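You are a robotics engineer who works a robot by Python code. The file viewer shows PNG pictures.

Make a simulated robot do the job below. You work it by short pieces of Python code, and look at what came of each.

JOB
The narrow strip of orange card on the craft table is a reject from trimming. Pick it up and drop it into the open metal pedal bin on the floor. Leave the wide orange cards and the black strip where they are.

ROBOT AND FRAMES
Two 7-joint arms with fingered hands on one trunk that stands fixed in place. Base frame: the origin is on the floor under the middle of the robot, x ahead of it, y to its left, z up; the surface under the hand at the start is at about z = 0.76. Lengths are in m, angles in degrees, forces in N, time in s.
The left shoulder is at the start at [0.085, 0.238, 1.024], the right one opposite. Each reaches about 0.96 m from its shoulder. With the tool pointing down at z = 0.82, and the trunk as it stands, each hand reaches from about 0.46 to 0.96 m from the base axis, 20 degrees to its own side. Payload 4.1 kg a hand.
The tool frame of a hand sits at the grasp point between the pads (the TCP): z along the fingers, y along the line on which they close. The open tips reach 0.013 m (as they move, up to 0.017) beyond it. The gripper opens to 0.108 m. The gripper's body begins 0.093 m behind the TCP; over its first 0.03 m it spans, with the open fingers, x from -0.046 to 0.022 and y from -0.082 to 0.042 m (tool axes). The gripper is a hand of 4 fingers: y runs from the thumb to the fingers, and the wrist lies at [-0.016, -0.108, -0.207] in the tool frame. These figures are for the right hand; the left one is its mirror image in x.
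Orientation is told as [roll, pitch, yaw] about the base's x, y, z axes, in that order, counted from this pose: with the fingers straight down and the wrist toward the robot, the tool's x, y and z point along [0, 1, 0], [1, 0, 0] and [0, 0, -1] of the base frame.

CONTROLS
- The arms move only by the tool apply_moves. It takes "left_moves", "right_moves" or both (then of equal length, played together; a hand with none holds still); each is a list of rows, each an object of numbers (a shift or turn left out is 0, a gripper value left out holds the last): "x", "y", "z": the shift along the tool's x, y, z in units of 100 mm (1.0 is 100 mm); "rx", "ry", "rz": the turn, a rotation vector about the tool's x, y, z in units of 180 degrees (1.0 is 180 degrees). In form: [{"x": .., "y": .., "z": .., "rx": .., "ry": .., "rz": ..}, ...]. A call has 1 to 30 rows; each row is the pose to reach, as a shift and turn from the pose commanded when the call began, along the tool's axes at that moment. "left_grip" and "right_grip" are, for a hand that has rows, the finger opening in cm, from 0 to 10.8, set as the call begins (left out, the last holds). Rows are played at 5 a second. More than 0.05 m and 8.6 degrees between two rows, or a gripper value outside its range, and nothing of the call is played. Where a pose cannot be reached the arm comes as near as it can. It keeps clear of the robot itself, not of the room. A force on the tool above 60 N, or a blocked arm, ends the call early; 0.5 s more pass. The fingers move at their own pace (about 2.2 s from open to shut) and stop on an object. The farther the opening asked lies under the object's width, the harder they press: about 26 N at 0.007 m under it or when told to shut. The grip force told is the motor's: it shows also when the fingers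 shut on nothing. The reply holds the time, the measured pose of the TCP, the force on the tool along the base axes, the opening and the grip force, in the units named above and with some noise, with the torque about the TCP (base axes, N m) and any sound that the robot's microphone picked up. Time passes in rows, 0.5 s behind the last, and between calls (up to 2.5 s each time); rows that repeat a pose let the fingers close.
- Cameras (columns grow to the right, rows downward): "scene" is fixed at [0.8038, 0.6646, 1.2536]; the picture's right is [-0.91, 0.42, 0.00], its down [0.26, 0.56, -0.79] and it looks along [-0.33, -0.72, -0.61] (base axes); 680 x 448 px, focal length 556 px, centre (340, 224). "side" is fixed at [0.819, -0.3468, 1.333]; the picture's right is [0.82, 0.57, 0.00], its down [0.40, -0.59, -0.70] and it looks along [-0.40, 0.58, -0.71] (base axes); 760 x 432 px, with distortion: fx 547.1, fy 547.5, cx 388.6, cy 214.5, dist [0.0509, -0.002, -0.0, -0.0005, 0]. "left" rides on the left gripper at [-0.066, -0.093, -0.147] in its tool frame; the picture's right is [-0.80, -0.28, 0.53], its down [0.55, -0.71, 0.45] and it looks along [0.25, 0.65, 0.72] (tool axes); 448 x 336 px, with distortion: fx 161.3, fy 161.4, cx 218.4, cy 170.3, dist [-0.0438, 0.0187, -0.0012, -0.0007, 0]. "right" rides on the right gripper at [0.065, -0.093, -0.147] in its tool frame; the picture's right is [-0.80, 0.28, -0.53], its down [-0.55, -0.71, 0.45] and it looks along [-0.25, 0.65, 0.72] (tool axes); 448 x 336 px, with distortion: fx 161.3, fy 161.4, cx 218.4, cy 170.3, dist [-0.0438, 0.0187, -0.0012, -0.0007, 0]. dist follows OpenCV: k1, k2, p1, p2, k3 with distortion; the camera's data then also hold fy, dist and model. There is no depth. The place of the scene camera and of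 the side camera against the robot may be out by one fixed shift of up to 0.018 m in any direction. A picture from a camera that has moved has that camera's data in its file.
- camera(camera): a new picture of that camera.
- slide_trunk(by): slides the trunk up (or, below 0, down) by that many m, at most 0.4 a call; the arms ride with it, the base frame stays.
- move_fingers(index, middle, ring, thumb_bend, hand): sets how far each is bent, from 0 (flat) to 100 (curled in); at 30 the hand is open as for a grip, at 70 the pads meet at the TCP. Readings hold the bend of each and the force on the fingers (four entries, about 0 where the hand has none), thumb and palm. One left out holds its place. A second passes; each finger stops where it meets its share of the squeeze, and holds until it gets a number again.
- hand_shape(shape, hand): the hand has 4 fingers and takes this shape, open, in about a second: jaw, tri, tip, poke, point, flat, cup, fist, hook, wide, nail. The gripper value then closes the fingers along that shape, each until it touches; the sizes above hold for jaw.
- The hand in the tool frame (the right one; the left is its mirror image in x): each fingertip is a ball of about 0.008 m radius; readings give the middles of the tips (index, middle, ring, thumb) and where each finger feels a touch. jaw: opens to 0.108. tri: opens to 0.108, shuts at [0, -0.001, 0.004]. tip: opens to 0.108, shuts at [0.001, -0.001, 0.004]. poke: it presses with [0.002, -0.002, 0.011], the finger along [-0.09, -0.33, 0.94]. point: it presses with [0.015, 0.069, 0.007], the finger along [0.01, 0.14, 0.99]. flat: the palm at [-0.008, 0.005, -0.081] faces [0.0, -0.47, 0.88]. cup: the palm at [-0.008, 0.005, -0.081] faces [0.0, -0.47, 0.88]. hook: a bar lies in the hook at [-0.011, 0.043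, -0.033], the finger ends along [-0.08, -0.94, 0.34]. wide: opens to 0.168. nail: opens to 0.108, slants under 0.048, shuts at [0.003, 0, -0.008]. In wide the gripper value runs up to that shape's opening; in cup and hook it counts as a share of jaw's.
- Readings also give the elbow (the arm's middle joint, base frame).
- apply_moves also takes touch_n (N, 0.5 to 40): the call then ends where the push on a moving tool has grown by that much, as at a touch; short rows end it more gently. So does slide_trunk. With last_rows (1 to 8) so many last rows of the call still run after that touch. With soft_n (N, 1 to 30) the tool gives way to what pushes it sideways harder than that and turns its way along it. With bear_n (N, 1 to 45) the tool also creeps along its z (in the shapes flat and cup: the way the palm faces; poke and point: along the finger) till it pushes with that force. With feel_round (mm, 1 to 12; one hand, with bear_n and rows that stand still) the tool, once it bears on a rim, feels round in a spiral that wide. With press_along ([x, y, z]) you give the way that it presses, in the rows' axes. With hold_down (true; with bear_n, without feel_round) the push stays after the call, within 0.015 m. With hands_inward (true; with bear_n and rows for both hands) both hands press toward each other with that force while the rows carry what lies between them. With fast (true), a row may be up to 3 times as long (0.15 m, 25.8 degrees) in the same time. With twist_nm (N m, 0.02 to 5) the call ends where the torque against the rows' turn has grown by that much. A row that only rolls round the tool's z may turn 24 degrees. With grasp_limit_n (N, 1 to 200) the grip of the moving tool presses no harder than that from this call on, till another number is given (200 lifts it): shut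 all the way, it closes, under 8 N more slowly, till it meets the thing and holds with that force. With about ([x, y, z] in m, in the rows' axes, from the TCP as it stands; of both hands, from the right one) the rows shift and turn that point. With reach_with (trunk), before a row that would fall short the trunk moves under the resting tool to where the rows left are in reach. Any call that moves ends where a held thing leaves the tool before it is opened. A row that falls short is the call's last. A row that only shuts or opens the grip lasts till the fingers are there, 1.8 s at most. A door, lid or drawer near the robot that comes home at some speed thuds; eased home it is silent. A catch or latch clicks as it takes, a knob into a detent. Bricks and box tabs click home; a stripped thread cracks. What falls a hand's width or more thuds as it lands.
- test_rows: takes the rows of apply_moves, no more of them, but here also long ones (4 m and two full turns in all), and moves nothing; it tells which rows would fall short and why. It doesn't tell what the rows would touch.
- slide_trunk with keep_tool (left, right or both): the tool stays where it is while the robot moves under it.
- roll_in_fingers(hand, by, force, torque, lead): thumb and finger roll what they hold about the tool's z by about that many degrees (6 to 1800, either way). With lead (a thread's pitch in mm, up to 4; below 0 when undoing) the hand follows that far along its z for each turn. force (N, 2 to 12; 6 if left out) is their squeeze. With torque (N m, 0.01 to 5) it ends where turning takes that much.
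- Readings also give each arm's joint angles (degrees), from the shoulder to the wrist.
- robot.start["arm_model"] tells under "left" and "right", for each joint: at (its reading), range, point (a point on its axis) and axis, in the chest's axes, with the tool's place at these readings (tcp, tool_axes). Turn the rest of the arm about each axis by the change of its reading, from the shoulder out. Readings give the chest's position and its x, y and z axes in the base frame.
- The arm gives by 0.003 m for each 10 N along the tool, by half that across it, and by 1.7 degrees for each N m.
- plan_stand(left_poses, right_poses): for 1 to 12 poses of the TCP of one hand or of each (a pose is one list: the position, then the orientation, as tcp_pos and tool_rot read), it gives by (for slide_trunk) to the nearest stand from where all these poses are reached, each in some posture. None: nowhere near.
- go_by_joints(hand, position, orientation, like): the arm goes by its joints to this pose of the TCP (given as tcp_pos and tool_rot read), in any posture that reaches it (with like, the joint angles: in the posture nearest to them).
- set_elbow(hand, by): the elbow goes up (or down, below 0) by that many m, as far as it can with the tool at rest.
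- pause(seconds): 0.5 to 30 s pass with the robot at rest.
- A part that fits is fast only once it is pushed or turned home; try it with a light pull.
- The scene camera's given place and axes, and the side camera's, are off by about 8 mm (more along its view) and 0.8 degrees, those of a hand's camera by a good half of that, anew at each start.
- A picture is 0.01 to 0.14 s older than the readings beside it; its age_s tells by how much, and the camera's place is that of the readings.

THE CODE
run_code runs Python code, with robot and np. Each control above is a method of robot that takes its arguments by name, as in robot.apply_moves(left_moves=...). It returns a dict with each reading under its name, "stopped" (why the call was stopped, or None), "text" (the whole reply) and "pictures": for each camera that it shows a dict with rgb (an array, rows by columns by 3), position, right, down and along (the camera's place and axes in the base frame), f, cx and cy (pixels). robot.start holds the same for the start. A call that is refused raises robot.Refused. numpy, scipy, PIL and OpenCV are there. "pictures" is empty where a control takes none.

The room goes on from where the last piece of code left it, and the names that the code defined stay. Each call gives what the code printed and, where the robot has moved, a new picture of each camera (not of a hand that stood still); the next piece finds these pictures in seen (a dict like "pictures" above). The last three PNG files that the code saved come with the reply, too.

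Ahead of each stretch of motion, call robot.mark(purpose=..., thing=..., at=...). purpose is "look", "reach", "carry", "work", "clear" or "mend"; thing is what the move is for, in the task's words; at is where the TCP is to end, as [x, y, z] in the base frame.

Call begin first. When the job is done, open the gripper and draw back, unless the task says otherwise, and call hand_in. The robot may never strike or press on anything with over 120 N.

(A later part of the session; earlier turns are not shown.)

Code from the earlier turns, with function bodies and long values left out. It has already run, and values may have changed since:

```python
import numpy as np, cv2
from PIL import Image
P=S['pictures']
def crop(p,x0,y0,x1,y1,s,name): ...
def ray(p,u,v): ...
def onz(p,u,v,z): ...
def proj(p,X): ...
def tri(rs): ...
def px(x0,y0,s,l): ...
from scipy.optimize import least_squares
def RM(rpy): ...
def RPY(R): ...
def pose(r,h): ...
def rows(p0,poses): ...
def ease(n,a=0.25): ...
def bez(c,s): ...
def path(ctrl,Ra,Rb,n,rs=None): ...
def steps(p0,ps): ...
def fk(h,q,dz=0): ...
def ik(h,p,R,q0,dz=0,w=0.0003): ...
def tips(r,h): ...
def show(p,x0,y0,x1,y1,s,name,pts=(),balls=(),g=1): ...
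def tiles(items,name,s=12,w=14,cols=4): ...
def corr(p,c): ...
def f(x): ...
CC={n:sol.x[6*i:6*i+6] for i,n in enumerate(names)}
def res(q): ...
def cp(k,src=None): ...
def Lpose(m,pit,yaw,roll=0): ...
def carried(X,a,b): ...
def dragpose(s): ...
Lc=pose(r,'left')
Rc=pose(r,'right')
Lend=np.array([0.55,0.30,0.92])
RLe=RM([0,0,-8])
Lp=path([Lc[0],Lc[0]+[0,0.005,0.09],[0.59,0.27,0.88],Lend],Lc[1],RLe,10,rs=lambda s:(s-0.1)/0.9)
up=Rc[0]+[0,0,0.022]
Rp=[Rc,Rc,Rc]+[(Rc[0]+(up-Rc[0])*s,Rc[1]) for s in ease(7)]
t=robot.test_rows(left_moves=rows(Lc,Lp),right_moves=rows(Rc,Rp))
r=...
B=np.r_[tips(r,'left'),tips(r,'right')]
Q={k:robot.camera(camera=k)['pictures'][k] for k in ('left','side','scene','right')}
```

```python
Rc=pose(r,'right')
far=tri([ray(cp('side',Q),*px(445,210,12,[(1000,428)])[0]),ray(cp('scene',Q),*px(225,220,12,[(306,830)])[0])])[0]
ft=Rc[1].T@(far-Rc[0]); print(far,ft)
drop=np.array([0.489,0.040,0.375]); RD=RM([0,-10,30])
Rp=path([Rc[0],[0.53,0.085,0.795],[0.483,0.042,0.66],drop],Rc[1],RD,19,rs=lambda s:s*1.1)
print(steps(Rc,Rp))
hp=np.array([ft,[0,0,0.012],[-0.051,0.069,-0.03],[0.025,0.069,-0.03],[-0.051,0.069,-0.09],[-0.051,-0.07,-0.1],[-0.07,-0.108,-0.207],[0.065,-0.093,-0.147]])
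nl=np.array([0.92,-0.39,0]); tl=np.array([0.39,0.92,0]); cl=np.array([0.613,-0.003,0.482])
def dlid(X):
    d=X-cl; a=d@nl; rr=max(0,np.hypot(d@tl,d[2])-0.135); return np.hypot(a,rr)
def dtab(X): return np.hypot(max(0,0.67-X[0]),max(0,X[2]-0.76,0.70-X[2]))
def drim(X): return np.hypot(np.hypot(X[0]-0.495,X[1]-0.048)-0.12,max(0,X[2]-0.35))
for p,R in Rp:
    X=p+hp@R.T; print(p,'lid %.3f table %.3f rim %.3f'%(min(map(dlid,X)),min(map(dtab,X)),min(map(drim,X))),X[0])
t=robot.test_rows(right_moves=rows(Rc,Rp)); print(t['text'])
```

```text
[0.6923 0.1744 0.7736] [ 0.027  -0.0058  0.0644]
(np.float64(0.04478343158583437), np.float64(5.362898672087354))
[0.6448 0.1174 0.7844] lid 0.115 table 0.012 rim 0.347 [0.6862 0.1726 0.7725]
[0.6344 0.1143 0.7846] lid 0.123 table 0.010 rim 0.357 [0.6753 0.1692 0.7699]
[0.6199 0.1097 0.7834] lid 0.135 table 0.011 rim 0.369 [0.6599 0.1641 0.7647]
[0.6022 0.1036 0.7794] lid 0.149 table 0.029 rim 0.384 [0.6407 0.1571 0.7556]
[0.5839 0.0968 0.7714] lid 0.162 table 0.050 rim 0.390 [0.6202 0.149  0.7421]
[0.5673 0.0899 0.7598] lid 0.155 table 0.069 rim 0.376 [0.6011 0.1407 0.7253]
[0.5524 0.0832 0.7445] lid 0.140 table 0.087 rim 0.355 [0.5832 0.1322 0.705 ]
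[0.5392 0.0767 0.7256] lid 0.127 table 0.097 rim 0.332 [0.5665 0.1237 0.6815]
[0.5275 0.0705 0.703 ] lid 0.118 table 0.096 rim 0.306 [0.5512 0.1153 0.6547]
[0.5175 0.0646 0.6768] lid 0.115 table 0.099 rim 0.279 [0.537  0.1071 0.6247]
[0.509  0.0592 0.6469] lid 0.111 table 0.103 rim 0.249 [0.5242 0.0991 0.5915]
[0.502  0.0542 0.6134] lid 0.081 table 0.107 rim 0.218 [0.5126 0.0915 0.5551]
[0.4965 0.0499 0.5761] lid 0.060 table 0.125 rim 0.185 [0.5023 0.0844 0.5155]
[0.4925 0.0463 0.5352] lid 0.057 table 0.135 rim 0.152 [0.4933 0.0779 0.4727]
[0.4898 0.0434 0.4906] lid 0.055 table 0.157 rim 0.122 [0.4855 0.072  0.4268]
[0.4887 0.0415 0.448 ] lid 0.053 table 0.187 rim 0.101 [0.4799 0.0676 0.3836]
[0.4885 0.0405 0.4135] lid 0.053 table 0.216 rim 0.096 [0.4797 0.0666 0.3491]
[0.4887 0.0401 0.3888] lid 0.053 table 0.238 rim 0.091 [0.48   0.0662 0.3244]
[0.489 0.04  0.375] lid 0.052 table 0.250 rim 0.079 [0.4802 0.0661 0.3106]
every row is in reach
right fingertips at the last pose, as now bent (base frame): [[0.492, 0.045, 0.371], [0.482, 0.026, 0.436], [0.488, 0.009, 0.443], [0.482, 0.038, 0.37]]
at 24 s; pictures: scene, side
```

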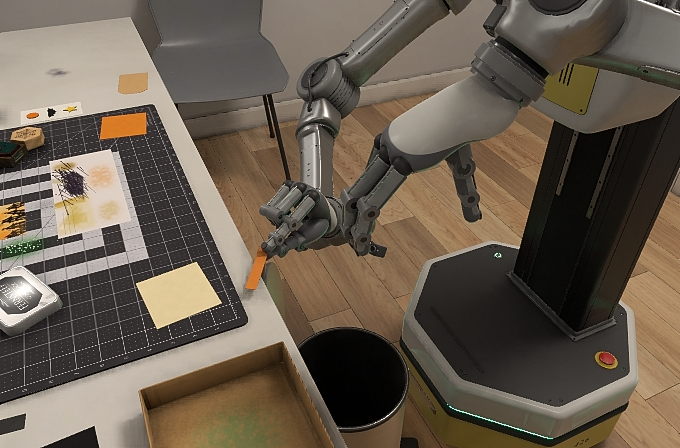

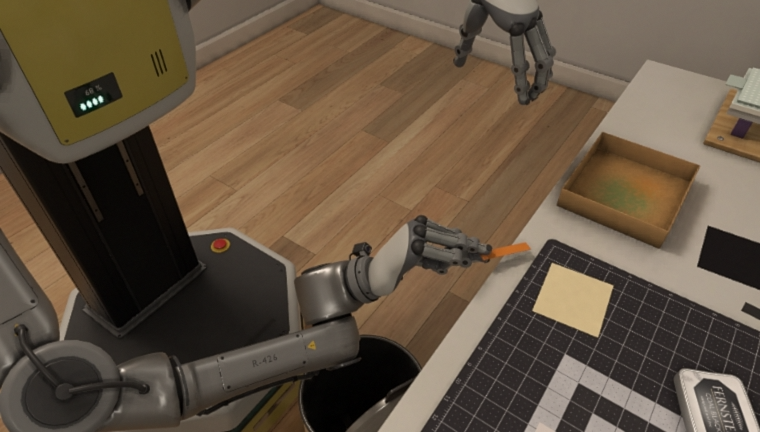

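```python
Rp=path([Rc[0],[0.53,0.085,0.83],[0.483,0.042,0.66],drop],Rc[1],RD,20,rs=lambda s:(s-0.03)*1.13)
print(steps(Rc,Rp),[round(min(map(dtab,p+hp@R.T)),3) for p,R in Rp[:5]],min(min(map(dlid,p+hp@R.T)) for p,R in Rp))
t=robot.test_rows(right_moves=rows(Rc,Rp)); print(t['text'])
if t['text'].startswith('every row'):
    robot.mark(purpose="carry",thing="narrow strip of orange card",at=[float(x) for x in drop])
    r=robot.apply_moves(right_moves=rows(Rc,Rp))
    print(r['text'])
```

```text
(np.float64(0.04458683783281736), np.float64(5.233701567714339)) [np.float64(0.016), np.float64(0.017), np.float64(0.017), np.float64(0.027), np.float64(0.044)] 0.05240999782359415
every row is in reach
right fingertips at the last pose, as now bent (base frame): [[0.492, 0.045, 0.371], [0.482, 0.026, 0.436], [0.488, 0.009, 0.443], [0.482, 0.038, 0.37]]
time: 27.9
left_tcp_pos: [0.5499, 0.2963, 0.9211]
left_tool_rot: [0.1, 0.5, -7.9]
left_force: [-1.2, 0.0, -0.8]
left_ft_torque: [-0.01, 0.03, 0.01]
left_gripper_width: 0.1055
left_grasp_force: 0.0
left_shape: jaw
left_bend: [30.0, 30.0, 30.0, 31.0]
left_finger forces: [0.0, 0.0, 0.0, 0.0, 0.1, 0.0]
left_fingertips: [[-0.0096, 0.0599, 0.0039], [0.0104, 0.0617, 0.0042], [0.0281, 0.0614, -0.0006], [0.0071, -0.0606, 0.0016]]
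left_joint angles: [58.4, 86.8, -43.8, 137.7, 70.4, -74.3, 61.7]
left_elbow: [0.2278, 0.5874, 1.0732]
right_tcp_pos: [0.4872, 0.041, 0.3751]
right_tool_rot: [-0.2, -10.2, 30.1]
right_force: [0.1, 0.0, -0.3]
right_ft_torque: [0.0, -0.01, 0.02]
right_gripper_width: 0.0
right_grasp_force: 6.1
right_shape: tip
right_bend: [70.0, 100.0, 100.0, 69.0]
right_finger forces: [6.5, 0.0, 0.0, 0.1, 6.5, 0.1]
right_fingertips: [[0.0017, 0.001, 0.0045], [-0.0087, -0.003, -0.0634], [-0.0271, -0.0046, -0.0713], [0.0009, -0.0093, 0.003]]
right_touch: [[0.0024, -0.0017, 0.0038], -, -, [0.0019, -0.003, 0.0028]]
right_joint angles: [30.4, 21.4, -90.6, 78.7, -25.0, -42.5, 91.0]
right_elbow: [0.2723, -0.3331, 0.704]
right joints allow a turn about the tool's z of: [80.0, -340.0]
trunk travel left (down, up): [-0.524, 0.416]
chest position: [0.0031, 0.003, 1.0188]
chest axes: [[1.0, 0.0, -0.0032], [0.0, 1.0, -0.0013], [0.0032, 0.0013, 1.0]]
at 28 s; pictures: scene, right, side
```

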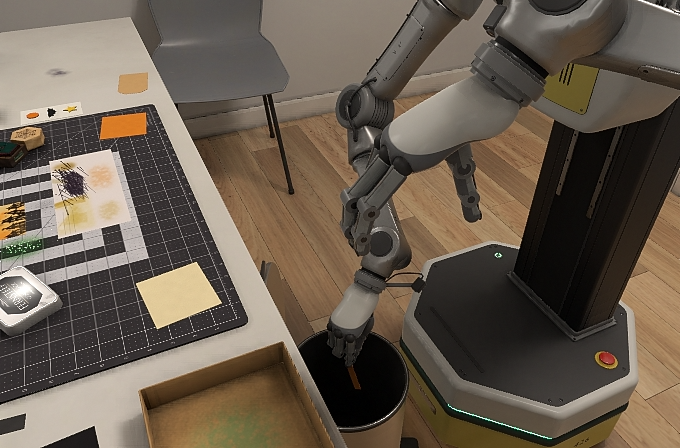

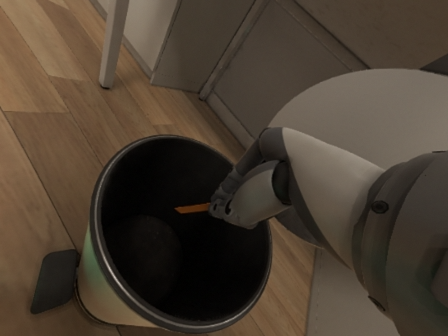

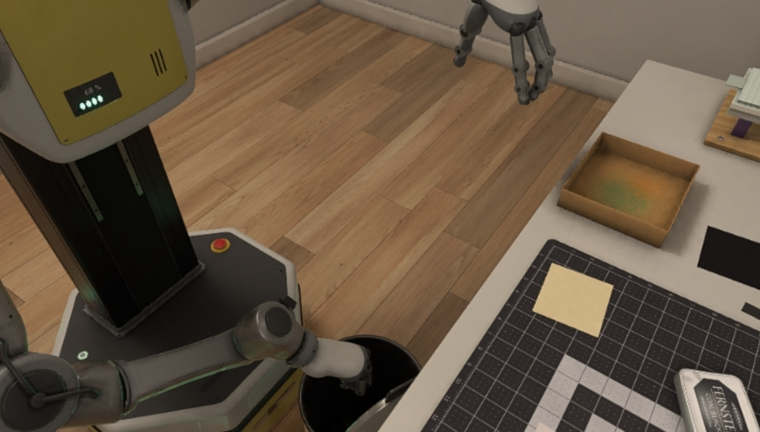

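```python
Rc=pose(r,'right')
robot.mark(purpose="clear",thing="narrow strip of orange card",at=[float(x) for x in Rc[0]])
r=robot.apply_moves(right_moves=[{}],right_grip=4.0)
print(r['text'])
```

```text
time: 29.8
left_tcp_pos: [0.5499, 0.2963, 0.921]
left_tool_rot: [0.1, 0.5, -7.9]
left_force: [0.5, -0.2, -0.9]
left_mean force: [0.08, -0.14, 0.08]
left_ft_torque: [-0.01, -0.04, 0.01]
left_gripper_width: 0.1055
left_grasp_force: 0.0
left_shape: jaw
left_bend: [30.0, 30.0, 30.0, 31.0]
left_finger forces: [0.0, 0.1, 0.0, 0.0, 0.0, 0.1]
left_fingertips: [[-0.0096, 0.0599, 0.0039], [0.0104, 0.0617, 0.0042], [0.0281, 0.0614, -0.0006], [0.0071, -0.0606, 0.0016]]
left_joint angles: [58.4, 86.8, -43.8, 137.7, 70.4, -74.3, 61.7]
left_elbow: [0.2278, 0.5874, 1.0732]
right_tcp_pos: [0.4872, 0.0409, 0.3754]
right_tool_rot: [-0.1, -10.3, 30.1]
right_force: [0.3, 0.1, -0.4]
right_mean force: [-0.06, -0.02, 0.04]
right_ft_torque: [-0.01, 0.01, 0.0]
right_gripper_width: 0.0406
right_grasp_force: 0.0
right_shape: tip
right_bend: [54.0, 94.0, 95.0, 54.0]
right_finger forces: [0.0, 0.0, 0.0, 0.0, 0.1, 0.0]
right_fingertips: [[-0.0005, 0.0279, 0.0041], [-0.0084, -0.0046, -0.0528], [-0.0274, -0.0073, -0.0603], [-0.0024, -0.0294, 0.0031]]
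right_joint angles: [30.4, 21.4, -90.6, 78.7, -25.1, -42.5, 91.1]
right_elbow: [0.2723, -0.3331, 0.704]
right joints allow a turn about the tool's z of: [80.0, -340.0]
trunk travel left (down, up): [-0.524, 0.416]
chest position: [0.0031, 0.003, 1.0188]
chest axes: [[1.0, 0.0, -0.0031], [0.0, 1.0, -0.0013], [0.0031, 0.0013, 1.0]]
heard: thud
at 30 s; pictures: scene, right, side
```

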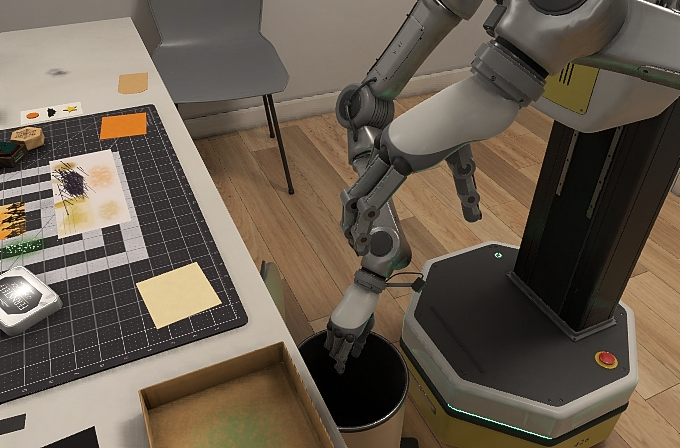

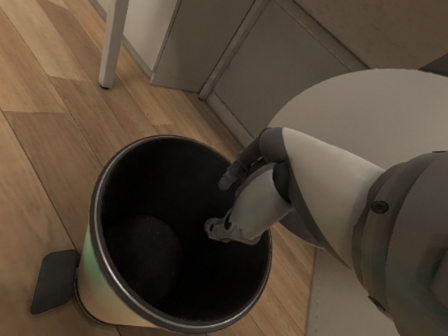

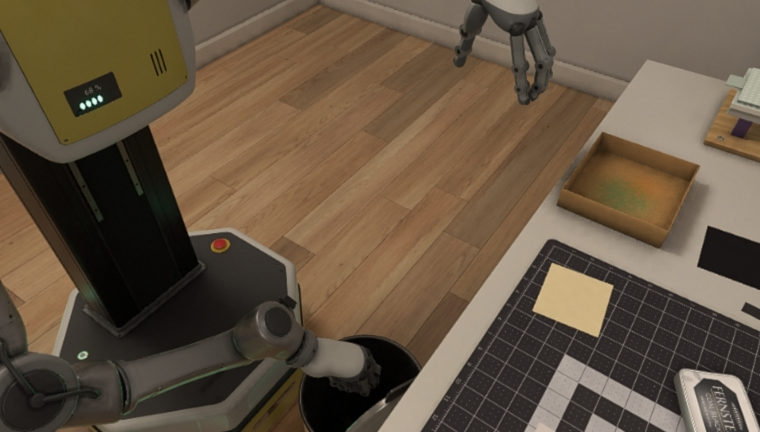

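```python
Q={k:robot.camera(camera=k)['pictures'][k] for k in ('left','right')}
show(cp('left',Q),310,160,448,290,7,'a.png',(),(),0.45)
show(cp('right',Q),70,120,290,336,4,'b.png',(),(),0.45)
```

```text
at 30 s; pictures: a.png, b.png
```

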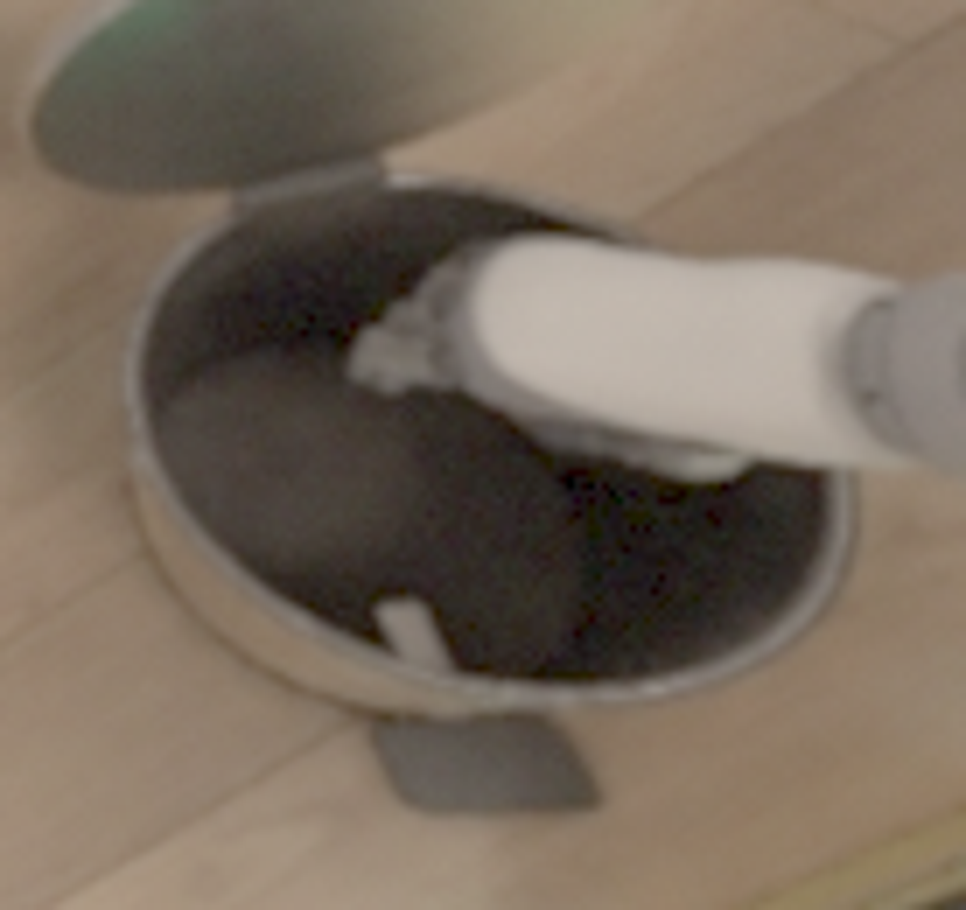

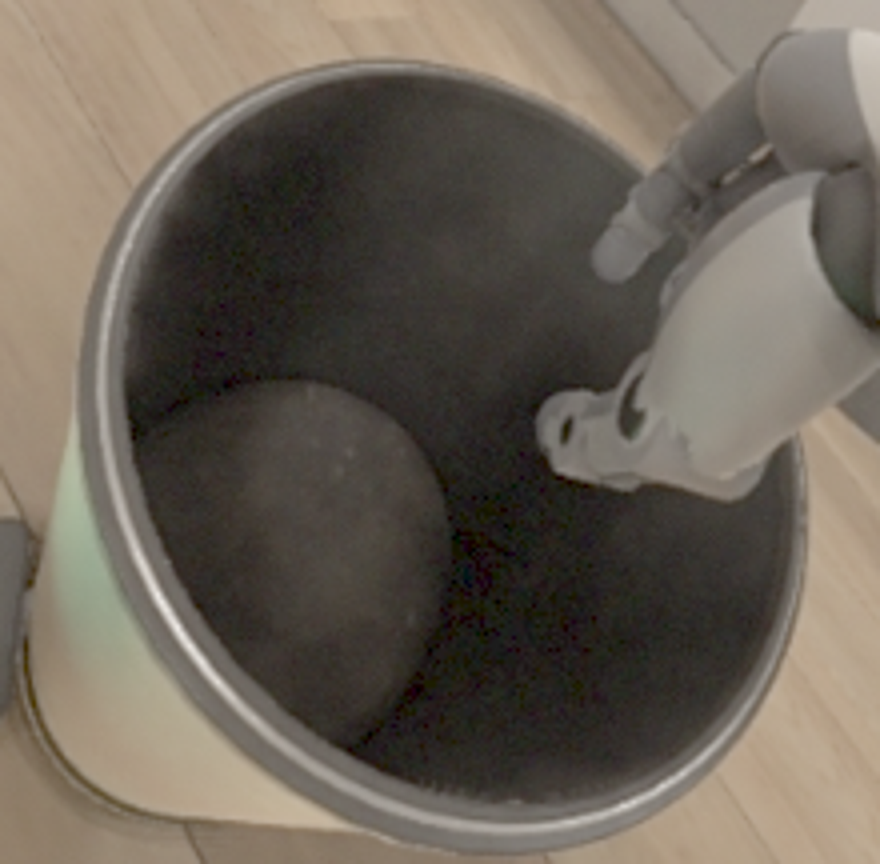

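```python
Rc=pose(r,'right')
end=np.array([0.565,-0.03,0.79]); RE=RM([0,0,5])
Rp=path([Rc[0],[0.475,0.045,0.62],[0.49,0.02,0.75],end],Rc[1],RE,14)
hp2=np.r_[hp[1:],[[0,0.069,0.008],[0,-0.069,0.008]]]
print(steps(Rc,Rp),min(min(map(dtab,p+hp2@R.T)) for p,R in Rp),min(min(map(dlid,p+hp2@R.T)) for p,R in Rp))
t=robot.test_rows(right_moves=rows(Rc,Rp)); print(t['text'])
if t['text'].startswith('every row') and steps(Rc,Rp)[0]<0.05:
    robot.mark(purpose="clear",thing="narrow strip of orange card",at=[float(x) for x in end])
    r=robot.apply_moves(right_moves=rows(Rc,Rp),right_grip=10.8)
    print(r['text'])
    Q={k:robot.camera(camera=k)['pictures'][k] for k in ('left','right')}
    c=proj(cp('right',Q),np.array([0.495,0.048,0.1]))[0].astype(int); print(c)
    show(cp('right',Q),max(0,c[0]-80),c[1]-70,c[0]+70,min(336,c[1]+70),7,'a.png',(),(),0.45)
    show(cp('left',Q),310,160,448,290,7,'b.png',(),(),0.45)
```

```text
(np.float64(0.05255312336577723), np.float64(2.361696816585877)) 0.04241430985759612 0.05073352303850375
every row is in reach
right fingertips at the last pose, as now bent (base frame): [[0.597, -0.028, 0.784], [0.565, -0.04, 0.841], [0.563, -0.058, 0.849], [0.539, -0.035, 0.786]]
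at 30 s; pictures: scene, side
```

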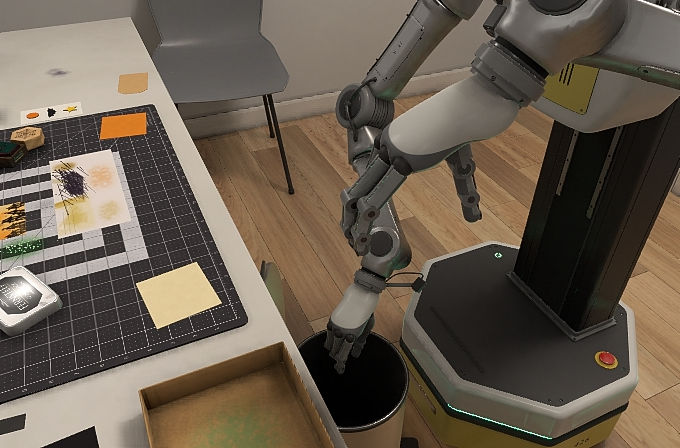

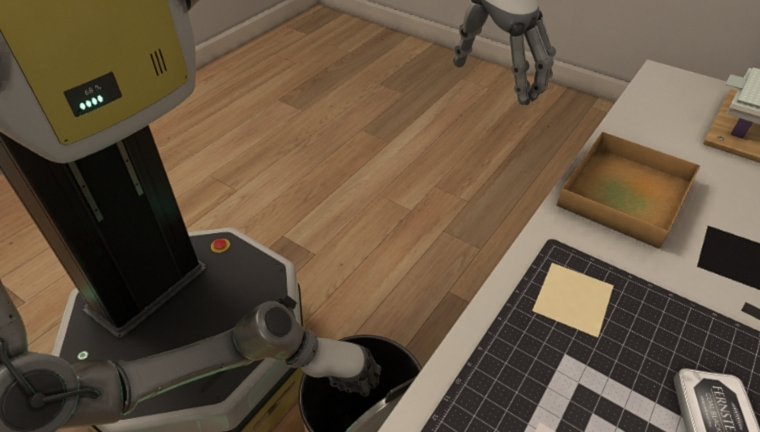

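```python
Rp=path([Rc[0],[0.475,0.045,0.62],[0.49,0.02,0.75],end],Rc[1],RE,16)
print(steps(Rc,Rp))
robot.mark(purpose="clear",thing="narrow strip of orange card",at=[float(x) for x in end])
r=robot.apply_moves(right_moves=rows(Rc,Rp),right_grip=10.8)
print(r['text'])
Q={k:robot.camera(camera=k)['pictures'][k] for k in ('left','right')}
c=proj(cp('right',Q),np.array([0.495,0.048,0.1]))[0].astype(int); print(c)
show(cp('right',Q),max(0,c[0]-80),c[1]-70,c[0]+70,min(336,c[1]+70),7,'a.png',(),(),0.45)
show(cp('left',Q),310,160,448,290,7,'b.png',(),(),0.45)
```

```text
(np.float64(0.04692088908224312), np.float64(2.066484714512651))
time: 33.4
left_tcp_pos: [0.5499, 0.2962, 0.921]
left_tool_rot: [0.1, 0.5, -7.9]
left_force: [0.4, 0.1, -0.1]
left_ft_torque: [-0.03, 0.01, -0.02]
left_gripper_width: 0.1055
left_grasp_force: 0.1
left_shape: jaw
left_bend: [30.0, 30.0, 30.0, 31.0]
left_finger forces: [0.0, 0.0, 0.0, 0.0, 0.0, 0.0]
left_fingertips: [[-0.0096, 0.0599, 0.0039], [0.0104, 0.0617, 0.0042], [0.0281, 0.0614, -0.0006], [0.0071, -0.0606, 0.0016]]
left_joint angles: [58.5, 86.9, -43.7, 137.8, 70.5, -74.3, 61.7]
left_elbow: [0.2333, 0.5885, 1.076]
right_tcp_pos: [0.5685, -0.0305, 0.7908]
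right_tool_rot: [0.0, 0.4, 4.7]
right_force: [0.2, -0.4, 0.2]
right_ft_torque: [0.01, 0.01, 0.02]
right_gripper_width: 0.1037
right_grasp_force: 0.0
right_shape: tip
right_bend: [32.0, 93.0, 95.0, 31.0]
right_finger forces: [0.0, 0.1, 0.0, 0.0, 0.0, 0.1]
right_fingertips: [[0.0004, 0.0563, 0.0049], [-0.0089, -0.0041, -0.051], [-0.0274, -0.0073, -0.0603], [-0.0071, -0.0612, 0.0027]]
right_joint angles: [58.4, 34.3, -59.3, 127.6, 34.8, -104.1, 82.0]
right_elbow: [0.4192, -0.3718, 0.8787]
right joints allow a turn about the tool's z of: [80.0, -260.0]
trunk travel left (down, up): [-0.524, 0.416]
chest position: [0.004, 0.0017, 1.0184]
chest axes: [[1.0, 0.0, -0.0037], [0.0, 1.0, -0.0011], [0.0037, 0.0011, 1.0]]
[105 256]
at 33 s; pictures: scene, right, side, a.png, b.png
```

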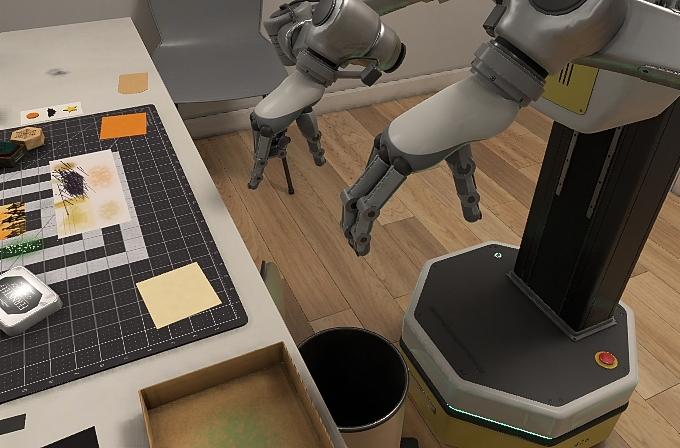

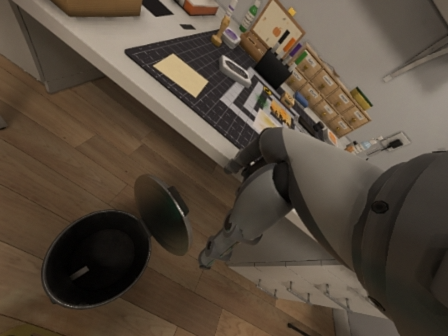

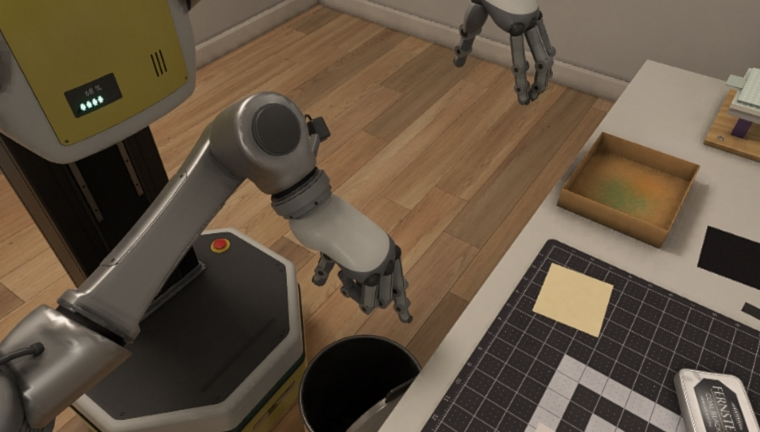

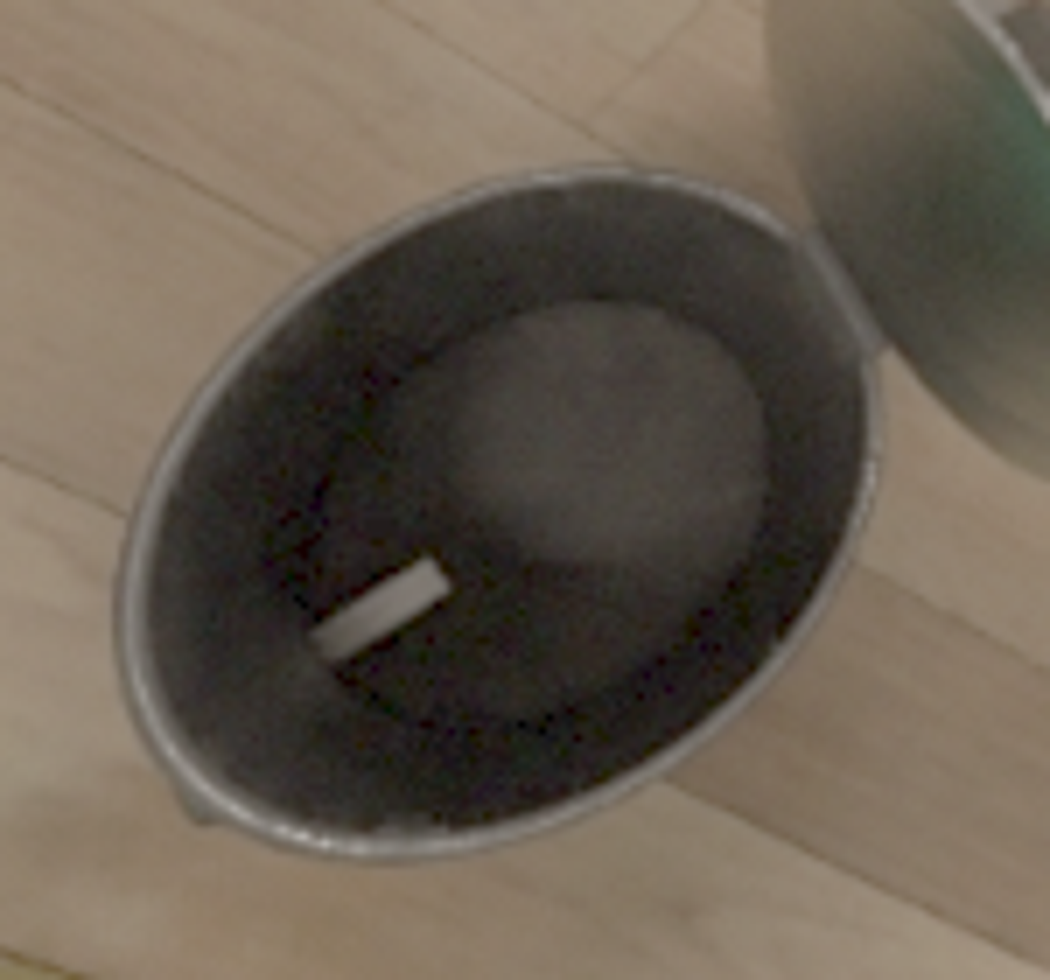

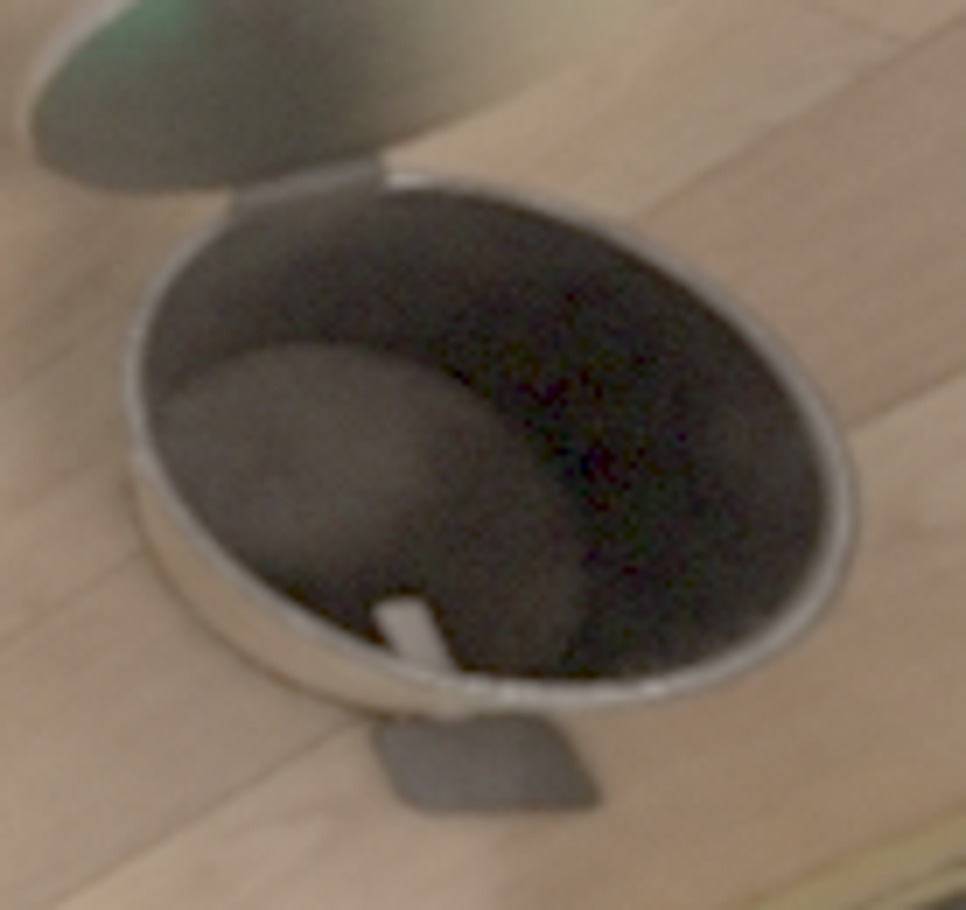

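```python
AV={}
for k in ('right','left','scene','side'):
    fr=[robot.camera(camera=k)['pictures'][k] for i in range(12 if k in('right','left') else 4)]
    a=dict(fr[0]); a['rgb']=np.mean([f_['rgb'].astype(float) for f_ in fr],0); AV[k]=a
    print(k,np.std([f_['rgb'].astype(float) for f_ in fr],0).mean())
def boost(p,x0,y0,x1,y1,s,name,gain):
    a=np.clip(p['rgb'][y0:y1,x0:x1]*gain,0,255).astype(np.uint8)
    Image.fromarray(a).resize(((x1-x0)*s,(y1-y0)*s),Image.BICUBIC).save(name)
boost(AV['right'],35,200,160,315,9,'a.png',7)
boost(AV['left'],320,175,440,275,9,'b.png',7)
boost(AV['right'],0,0,448,336,3,'c.png',1.6)
```

```text
right 2.9483240226882046
left 4.4034168873213
scene 0.6034212047646146
side 0.6031108455495845
at 33 s; pictures: a.png, b.png, c.png
```

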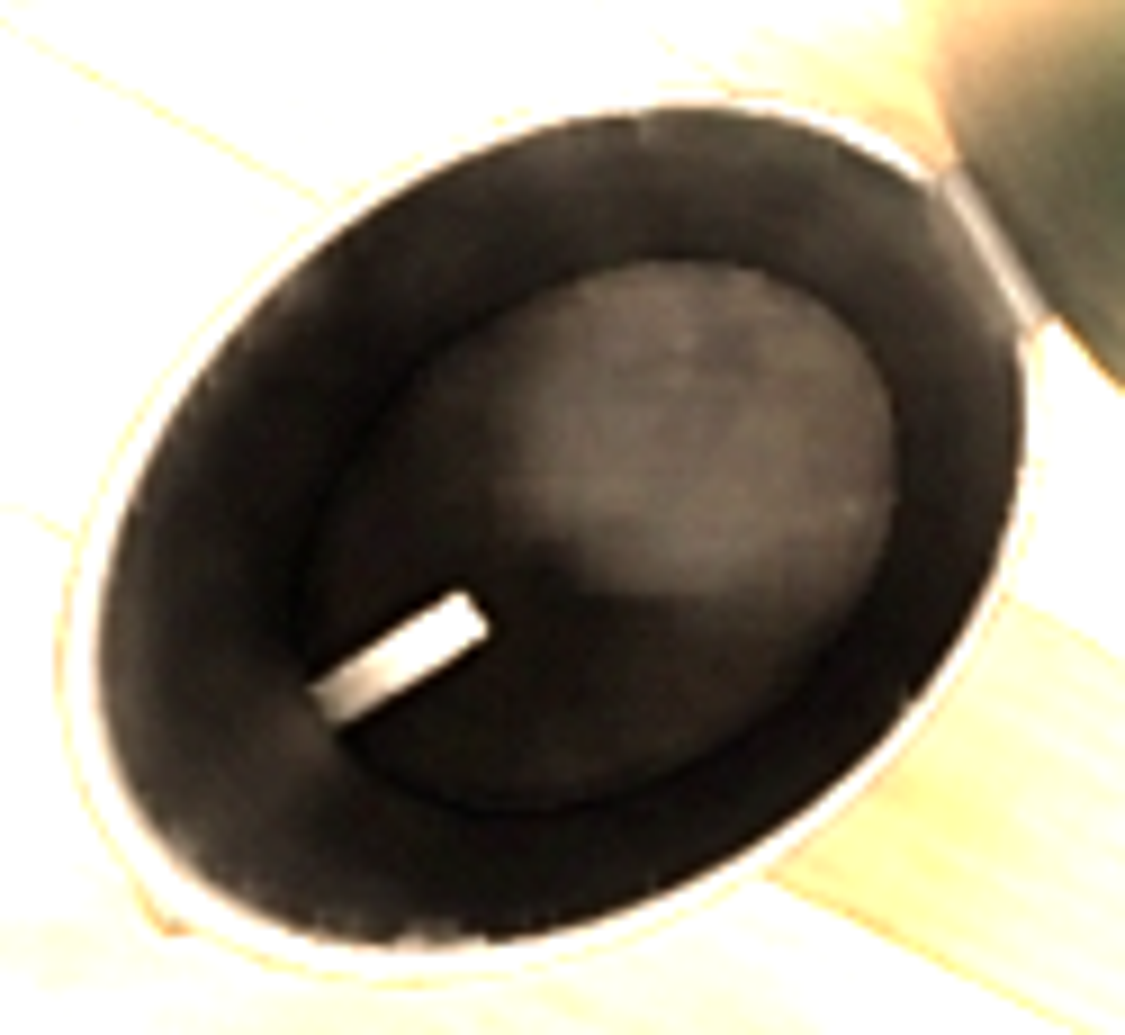

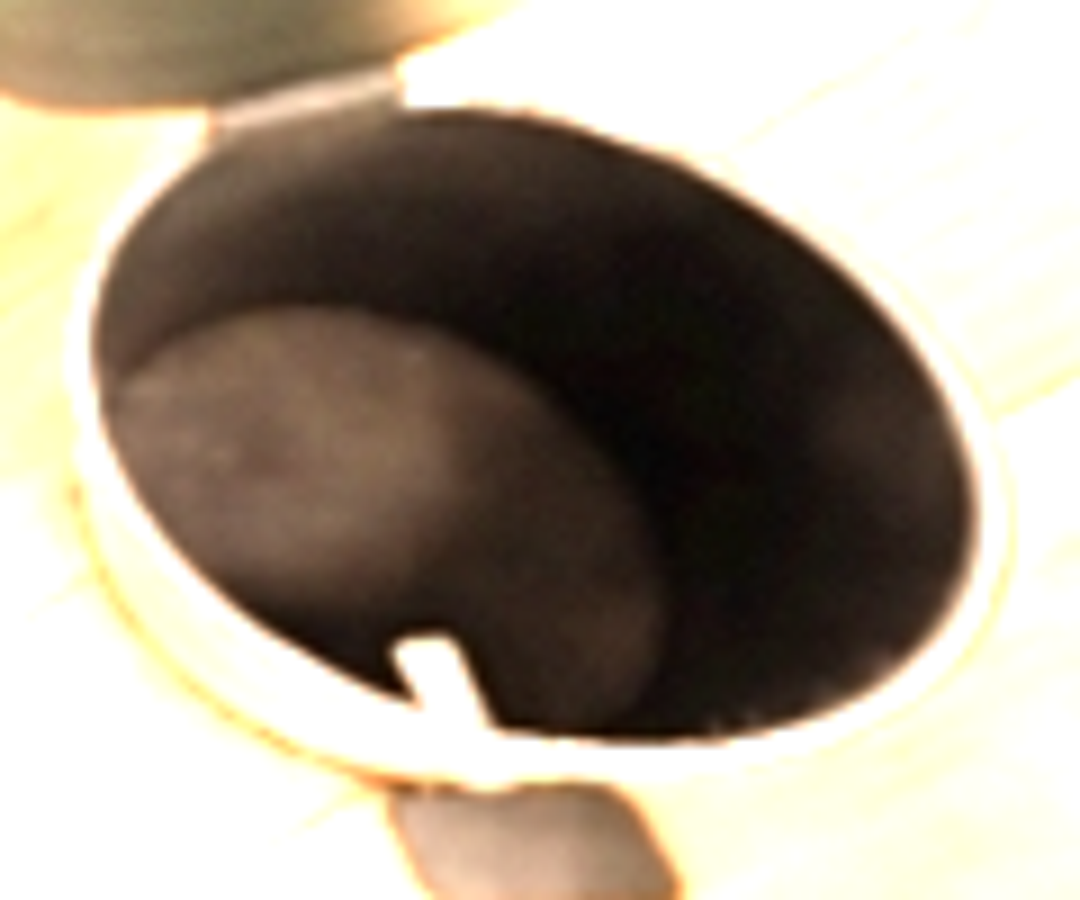

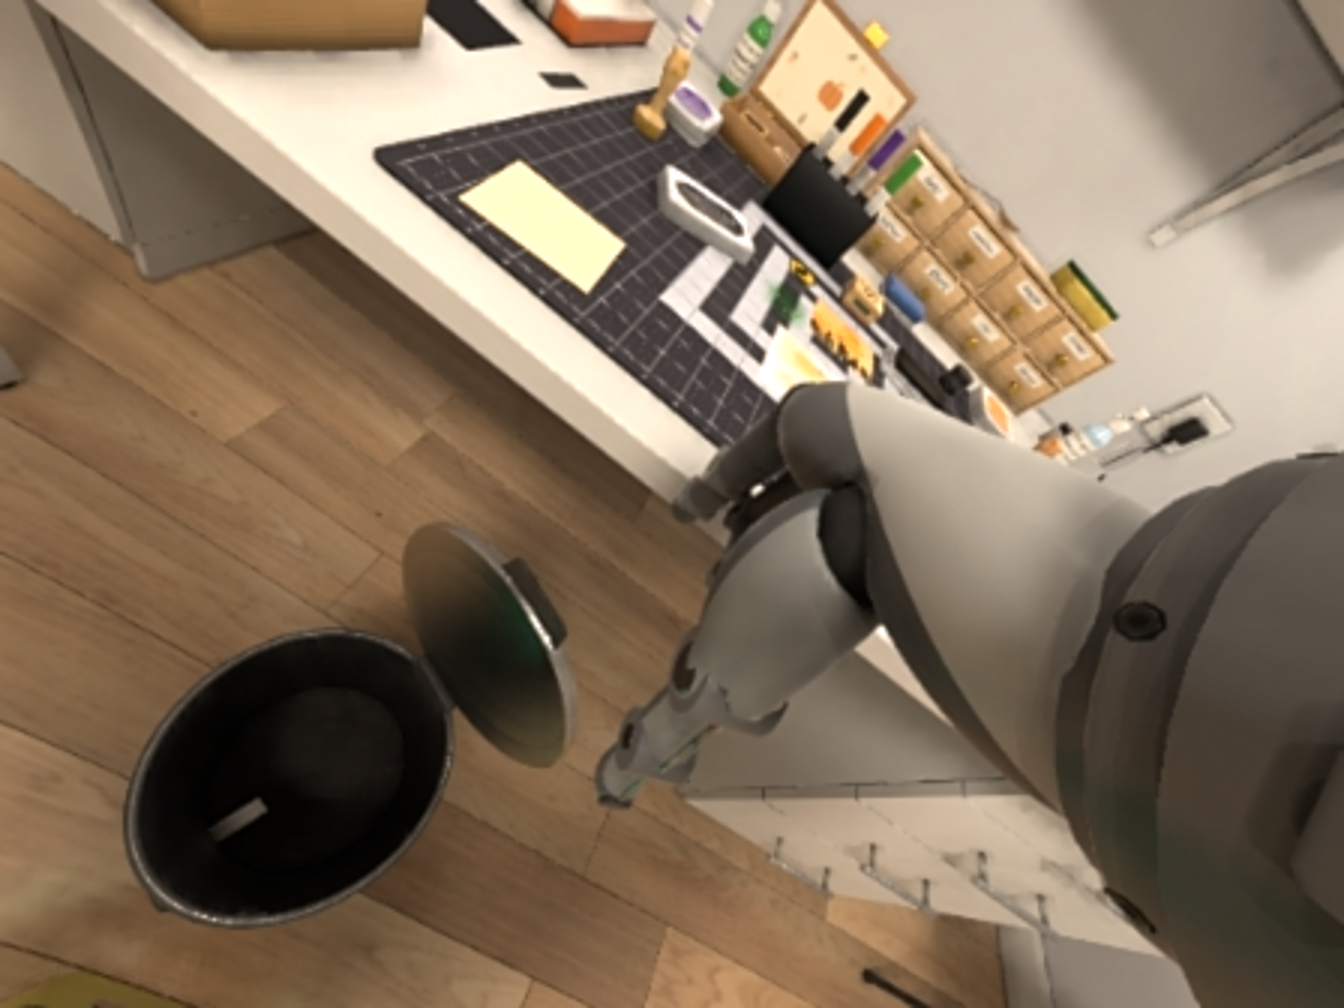

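```python
boost(AV['left'],0,0,448,336,3,'a.png',1.5)
out=[]
for k in ('scene','side'):
    a=AV[k]['rgb']; b=P[k]['rgb'].astype(float); g_=np.median(b/(a+1e-3),axis=(0,1))
    d=np.clip(np.abs(a*g_-b)*4,0,255).astype(np.uint8); out.append(d)
W=np.zeros((448+432,760,3),np.uint8); W[:448,:680]=out[0]; W[448:]=out[1]
Image.fromarray(W).resize((1140,1320)).save('b.png')
for k in AV:
    hsv=cv2.cvtColor(np.clip(AV[k]['rgb'],0,255).astype(np.uint8),cv2.COLOR_RGB2HSV)
    m=((hsv[...,0]>=8)&(hsv[...,0]<=18)&(hsv[...,1]>170)&(hsv[...,2]>25)).astype(np.uint8)
    n,lab,st,ce=cv2.connectedComponentsWithStats(m)
    print(k,[(ce[i].round().tolist(),int(st[i,4])) for i in range(1,n) if st[i,4]>=4])
bot=px(35,200,9,[(680,262),(830,305),(893,440),(850,620),(720,760),(540,810),(400,785),(300,600),(350,430),(500,310)])
botl=px(320,175,9,[(140,370),(300,305),(450,335),(580,440),(665,600),(630,710)])
def res(q): return [np.hypot(*(onz(corr(AV[k],CC[k]),*e,q[2])[:2]-q[:2]))-q[3] for k,l in(('right',bot),('left',botl)) for e in l]
print('bottom',least_squares(res,[0.495,0.048,0.02,0.11]).x)
```

```text
right [([193.0, 9.0], 143), ([289.0, 14.0], 4), ([276.0, 32.0], 16), ([213.0, 40.0], 4), ([289.0, 44.0], 60), ([216.0, 42.0], 4), ([247.0, 50.0], 23), ([322.0, 86.0], 7), ([338.0, 103.0], 7), ([273.0, 108.0], 14), ([276.0, 112.0], 6), ([282.0, 114.0], 41), ([353.0, 120.0], 7), ([284.0, 120.0], 5), ([34.0, 325.0], 19), ([48.0, 330.0], 8), ([60.0, 334.0], 10)]
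left [([257.0, 10.0], 4), ([223.0, 28.0], 51), ([186.0, 26.0], 10), ([283.0, 41.0], 120), ([294.0, 36.0], 6), ([197.0, 42.0], 15), ([203.0, 67.0], 7), ([163.0, 98.0], 90), ([188.0, 114.0], 17), ([192.0, 172.0], 4), ([408.0, 302.0], 4), ([410.0, 309.0], 5), ([416.0, 332.0], 11)]
scene [([66.0, 110.0], 4), ([32.0, 115.0], 49), ([123.0, 126.0], 915), ([140.0, 112.0], 8), ([146.0, 116.0], 5), ([105.0, 116.0], 5), ([26.0, 126.0], 11), ([146.0, 129.0], 5), ([103.0, 139.0], 5), ([18.0, 141.0], 30), ([25.0, 147.0], 8), ([18.0, 148.0], 4), ([66.0, 165.0], 7), ([655.0, 218.0], 50), ([16.0, 206.0], 31), ([14.0, 205.0], 8), ([13.0, 215.0], 100), ([8.0, 220.0], 37), ([10.0, 230.0], 162), ([24.0, 224.0], 4), ([639.0, 253.0], 17), ([356.0, 252.0], 4), ([633.0, 268.0], 6), ([624.0, 286.0], 20), ([281.0, 355.0], 57), ([266.0, 348.0], 5), ([396.0, 348.0], 4), ([600.0, 354.0], 5), ([601.0, 361.0], 11), ([269.0, 366.0], 28), ([607.0, 364.0], 4), ([612.0, 363.0], 6), ([281.0, 367.0], 11), ([253.0, 371.0], 28), ([287.0, 371.0], 15), ([171.0, 396.0], 286), ([295.0, 389.0], 7), ([410.0, 399.0], 7), ([434.0, 411.0], 5), ([623.0, 410.0], 4), ([148.0, 412.0], 4), ([422.0, 418.0], 4), ([310.0, 420.0], 4), ([382.0, 422.0], 6), ([374.0, 427.0], 9), ([594.0, 445.0], 11), ([455.0, 447.0], 5)]
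side [([309.0, 117.0], 5), ([152.0, 136.0], 4), ([600.0, 142.0], 13), ([600.0, 151.0], 26), ([690.0, 178.0], 12), ([646.0, 186.0], 122), ([571.0, 190.0], 15), ([580.0, 194.0], 8), ([221.0, 246.0], 44), ([301.0, 314.0], 8), ([302.0, 324.0], 8), ([303.0, 341.0], 7), ([271.0, 408.0], 7), ([73.0, 408.0], 6), ([272.0, 410.0], 5)]
bottom [0.4942 0.0528 0.0419 0.1148]
at 33 s; pictures: a.png, b.png
```

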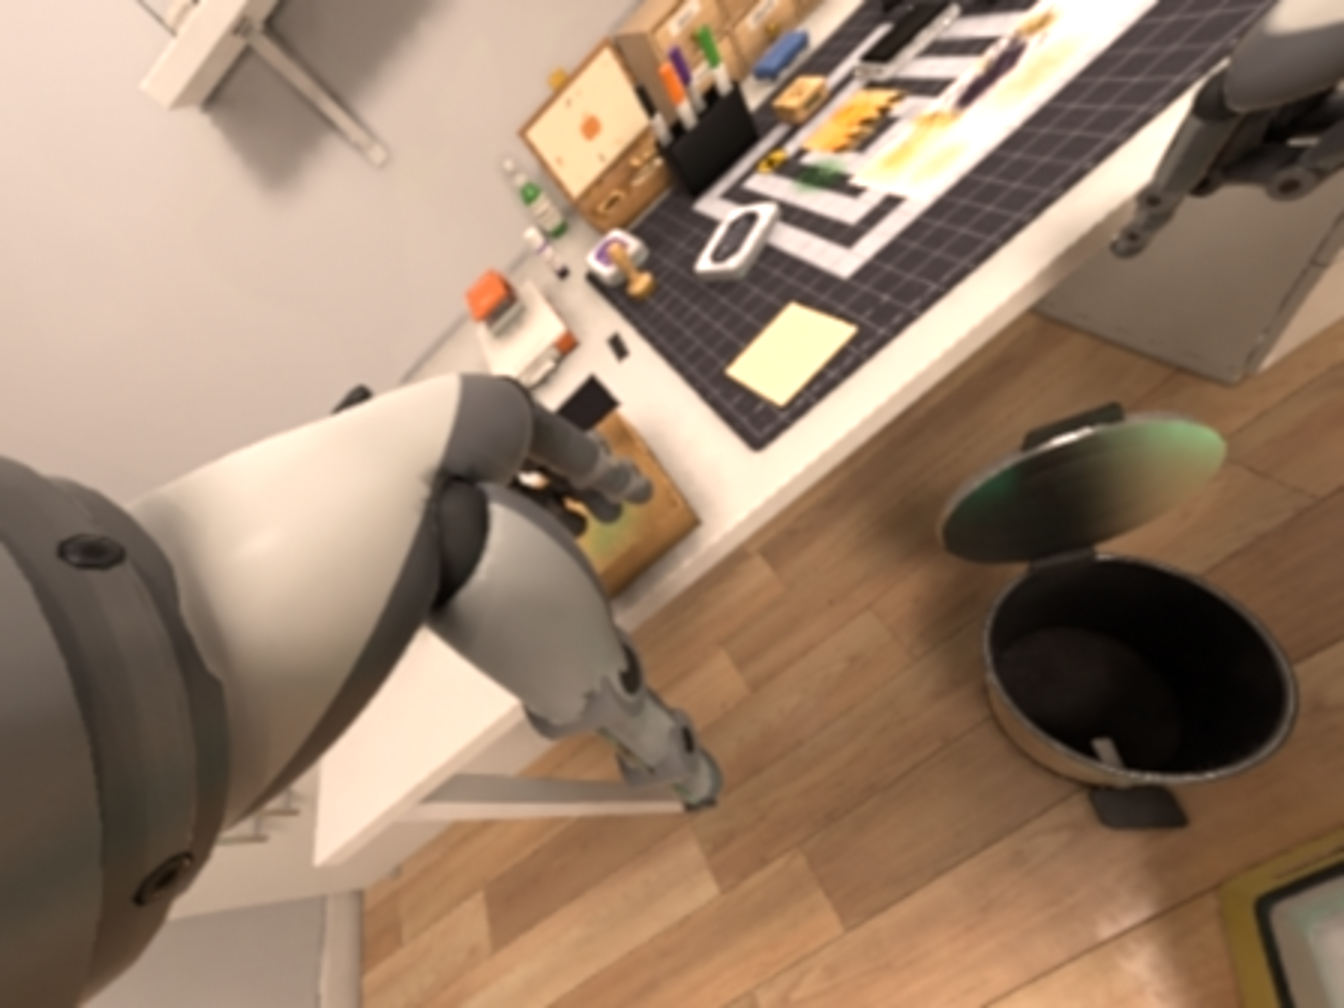

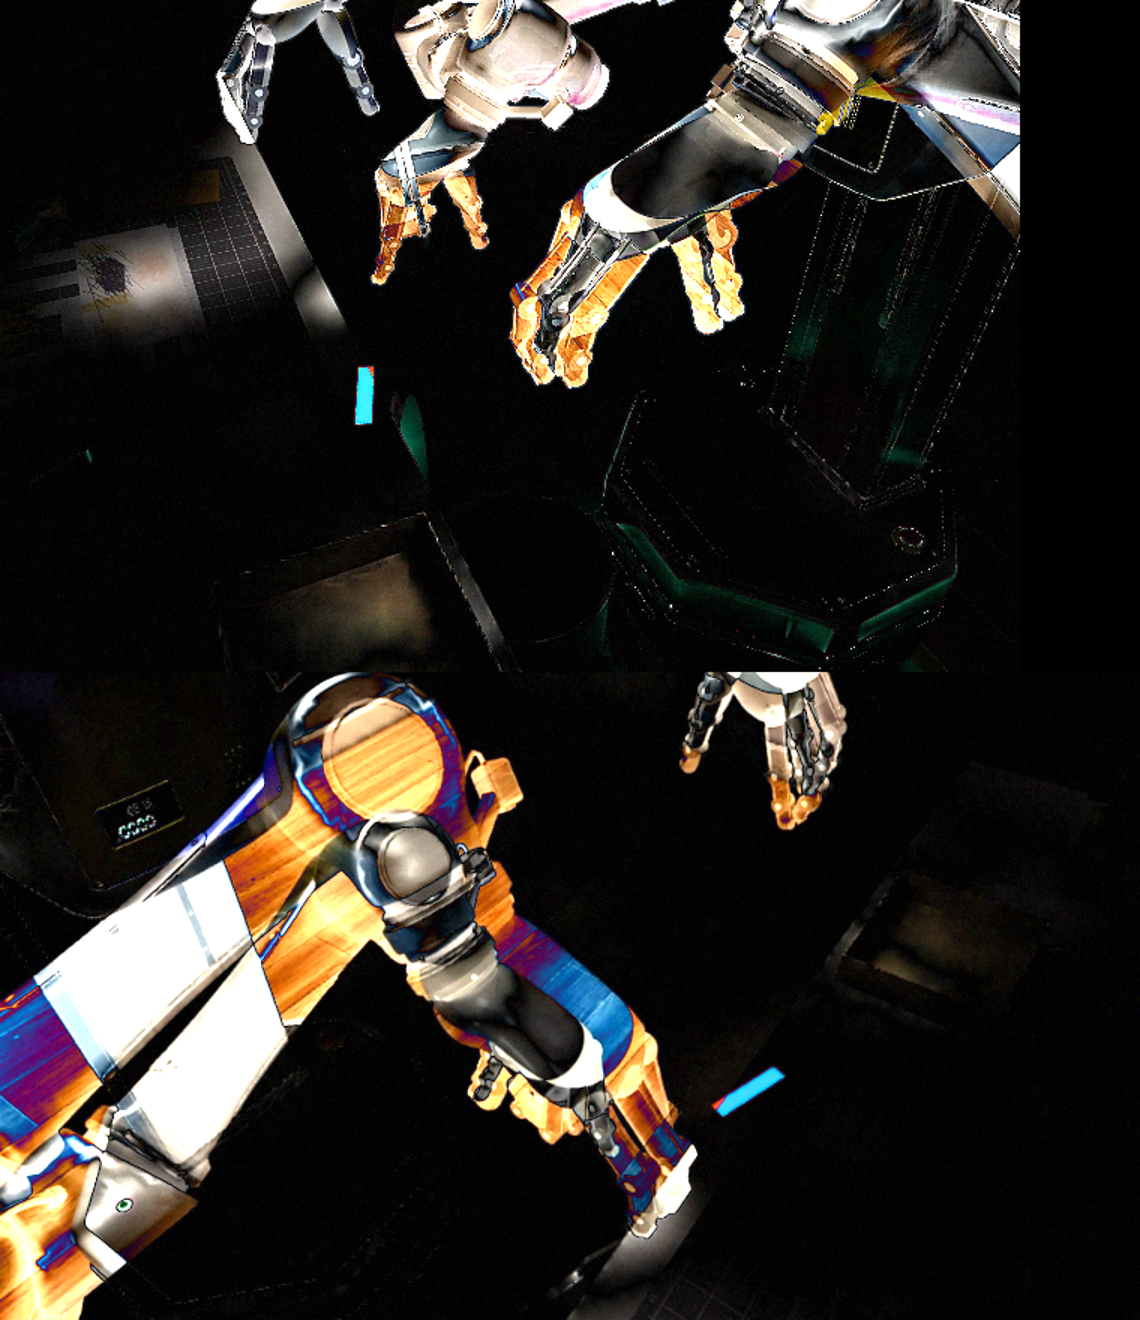

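Request:
hand_in()

```text
Handed in.
```

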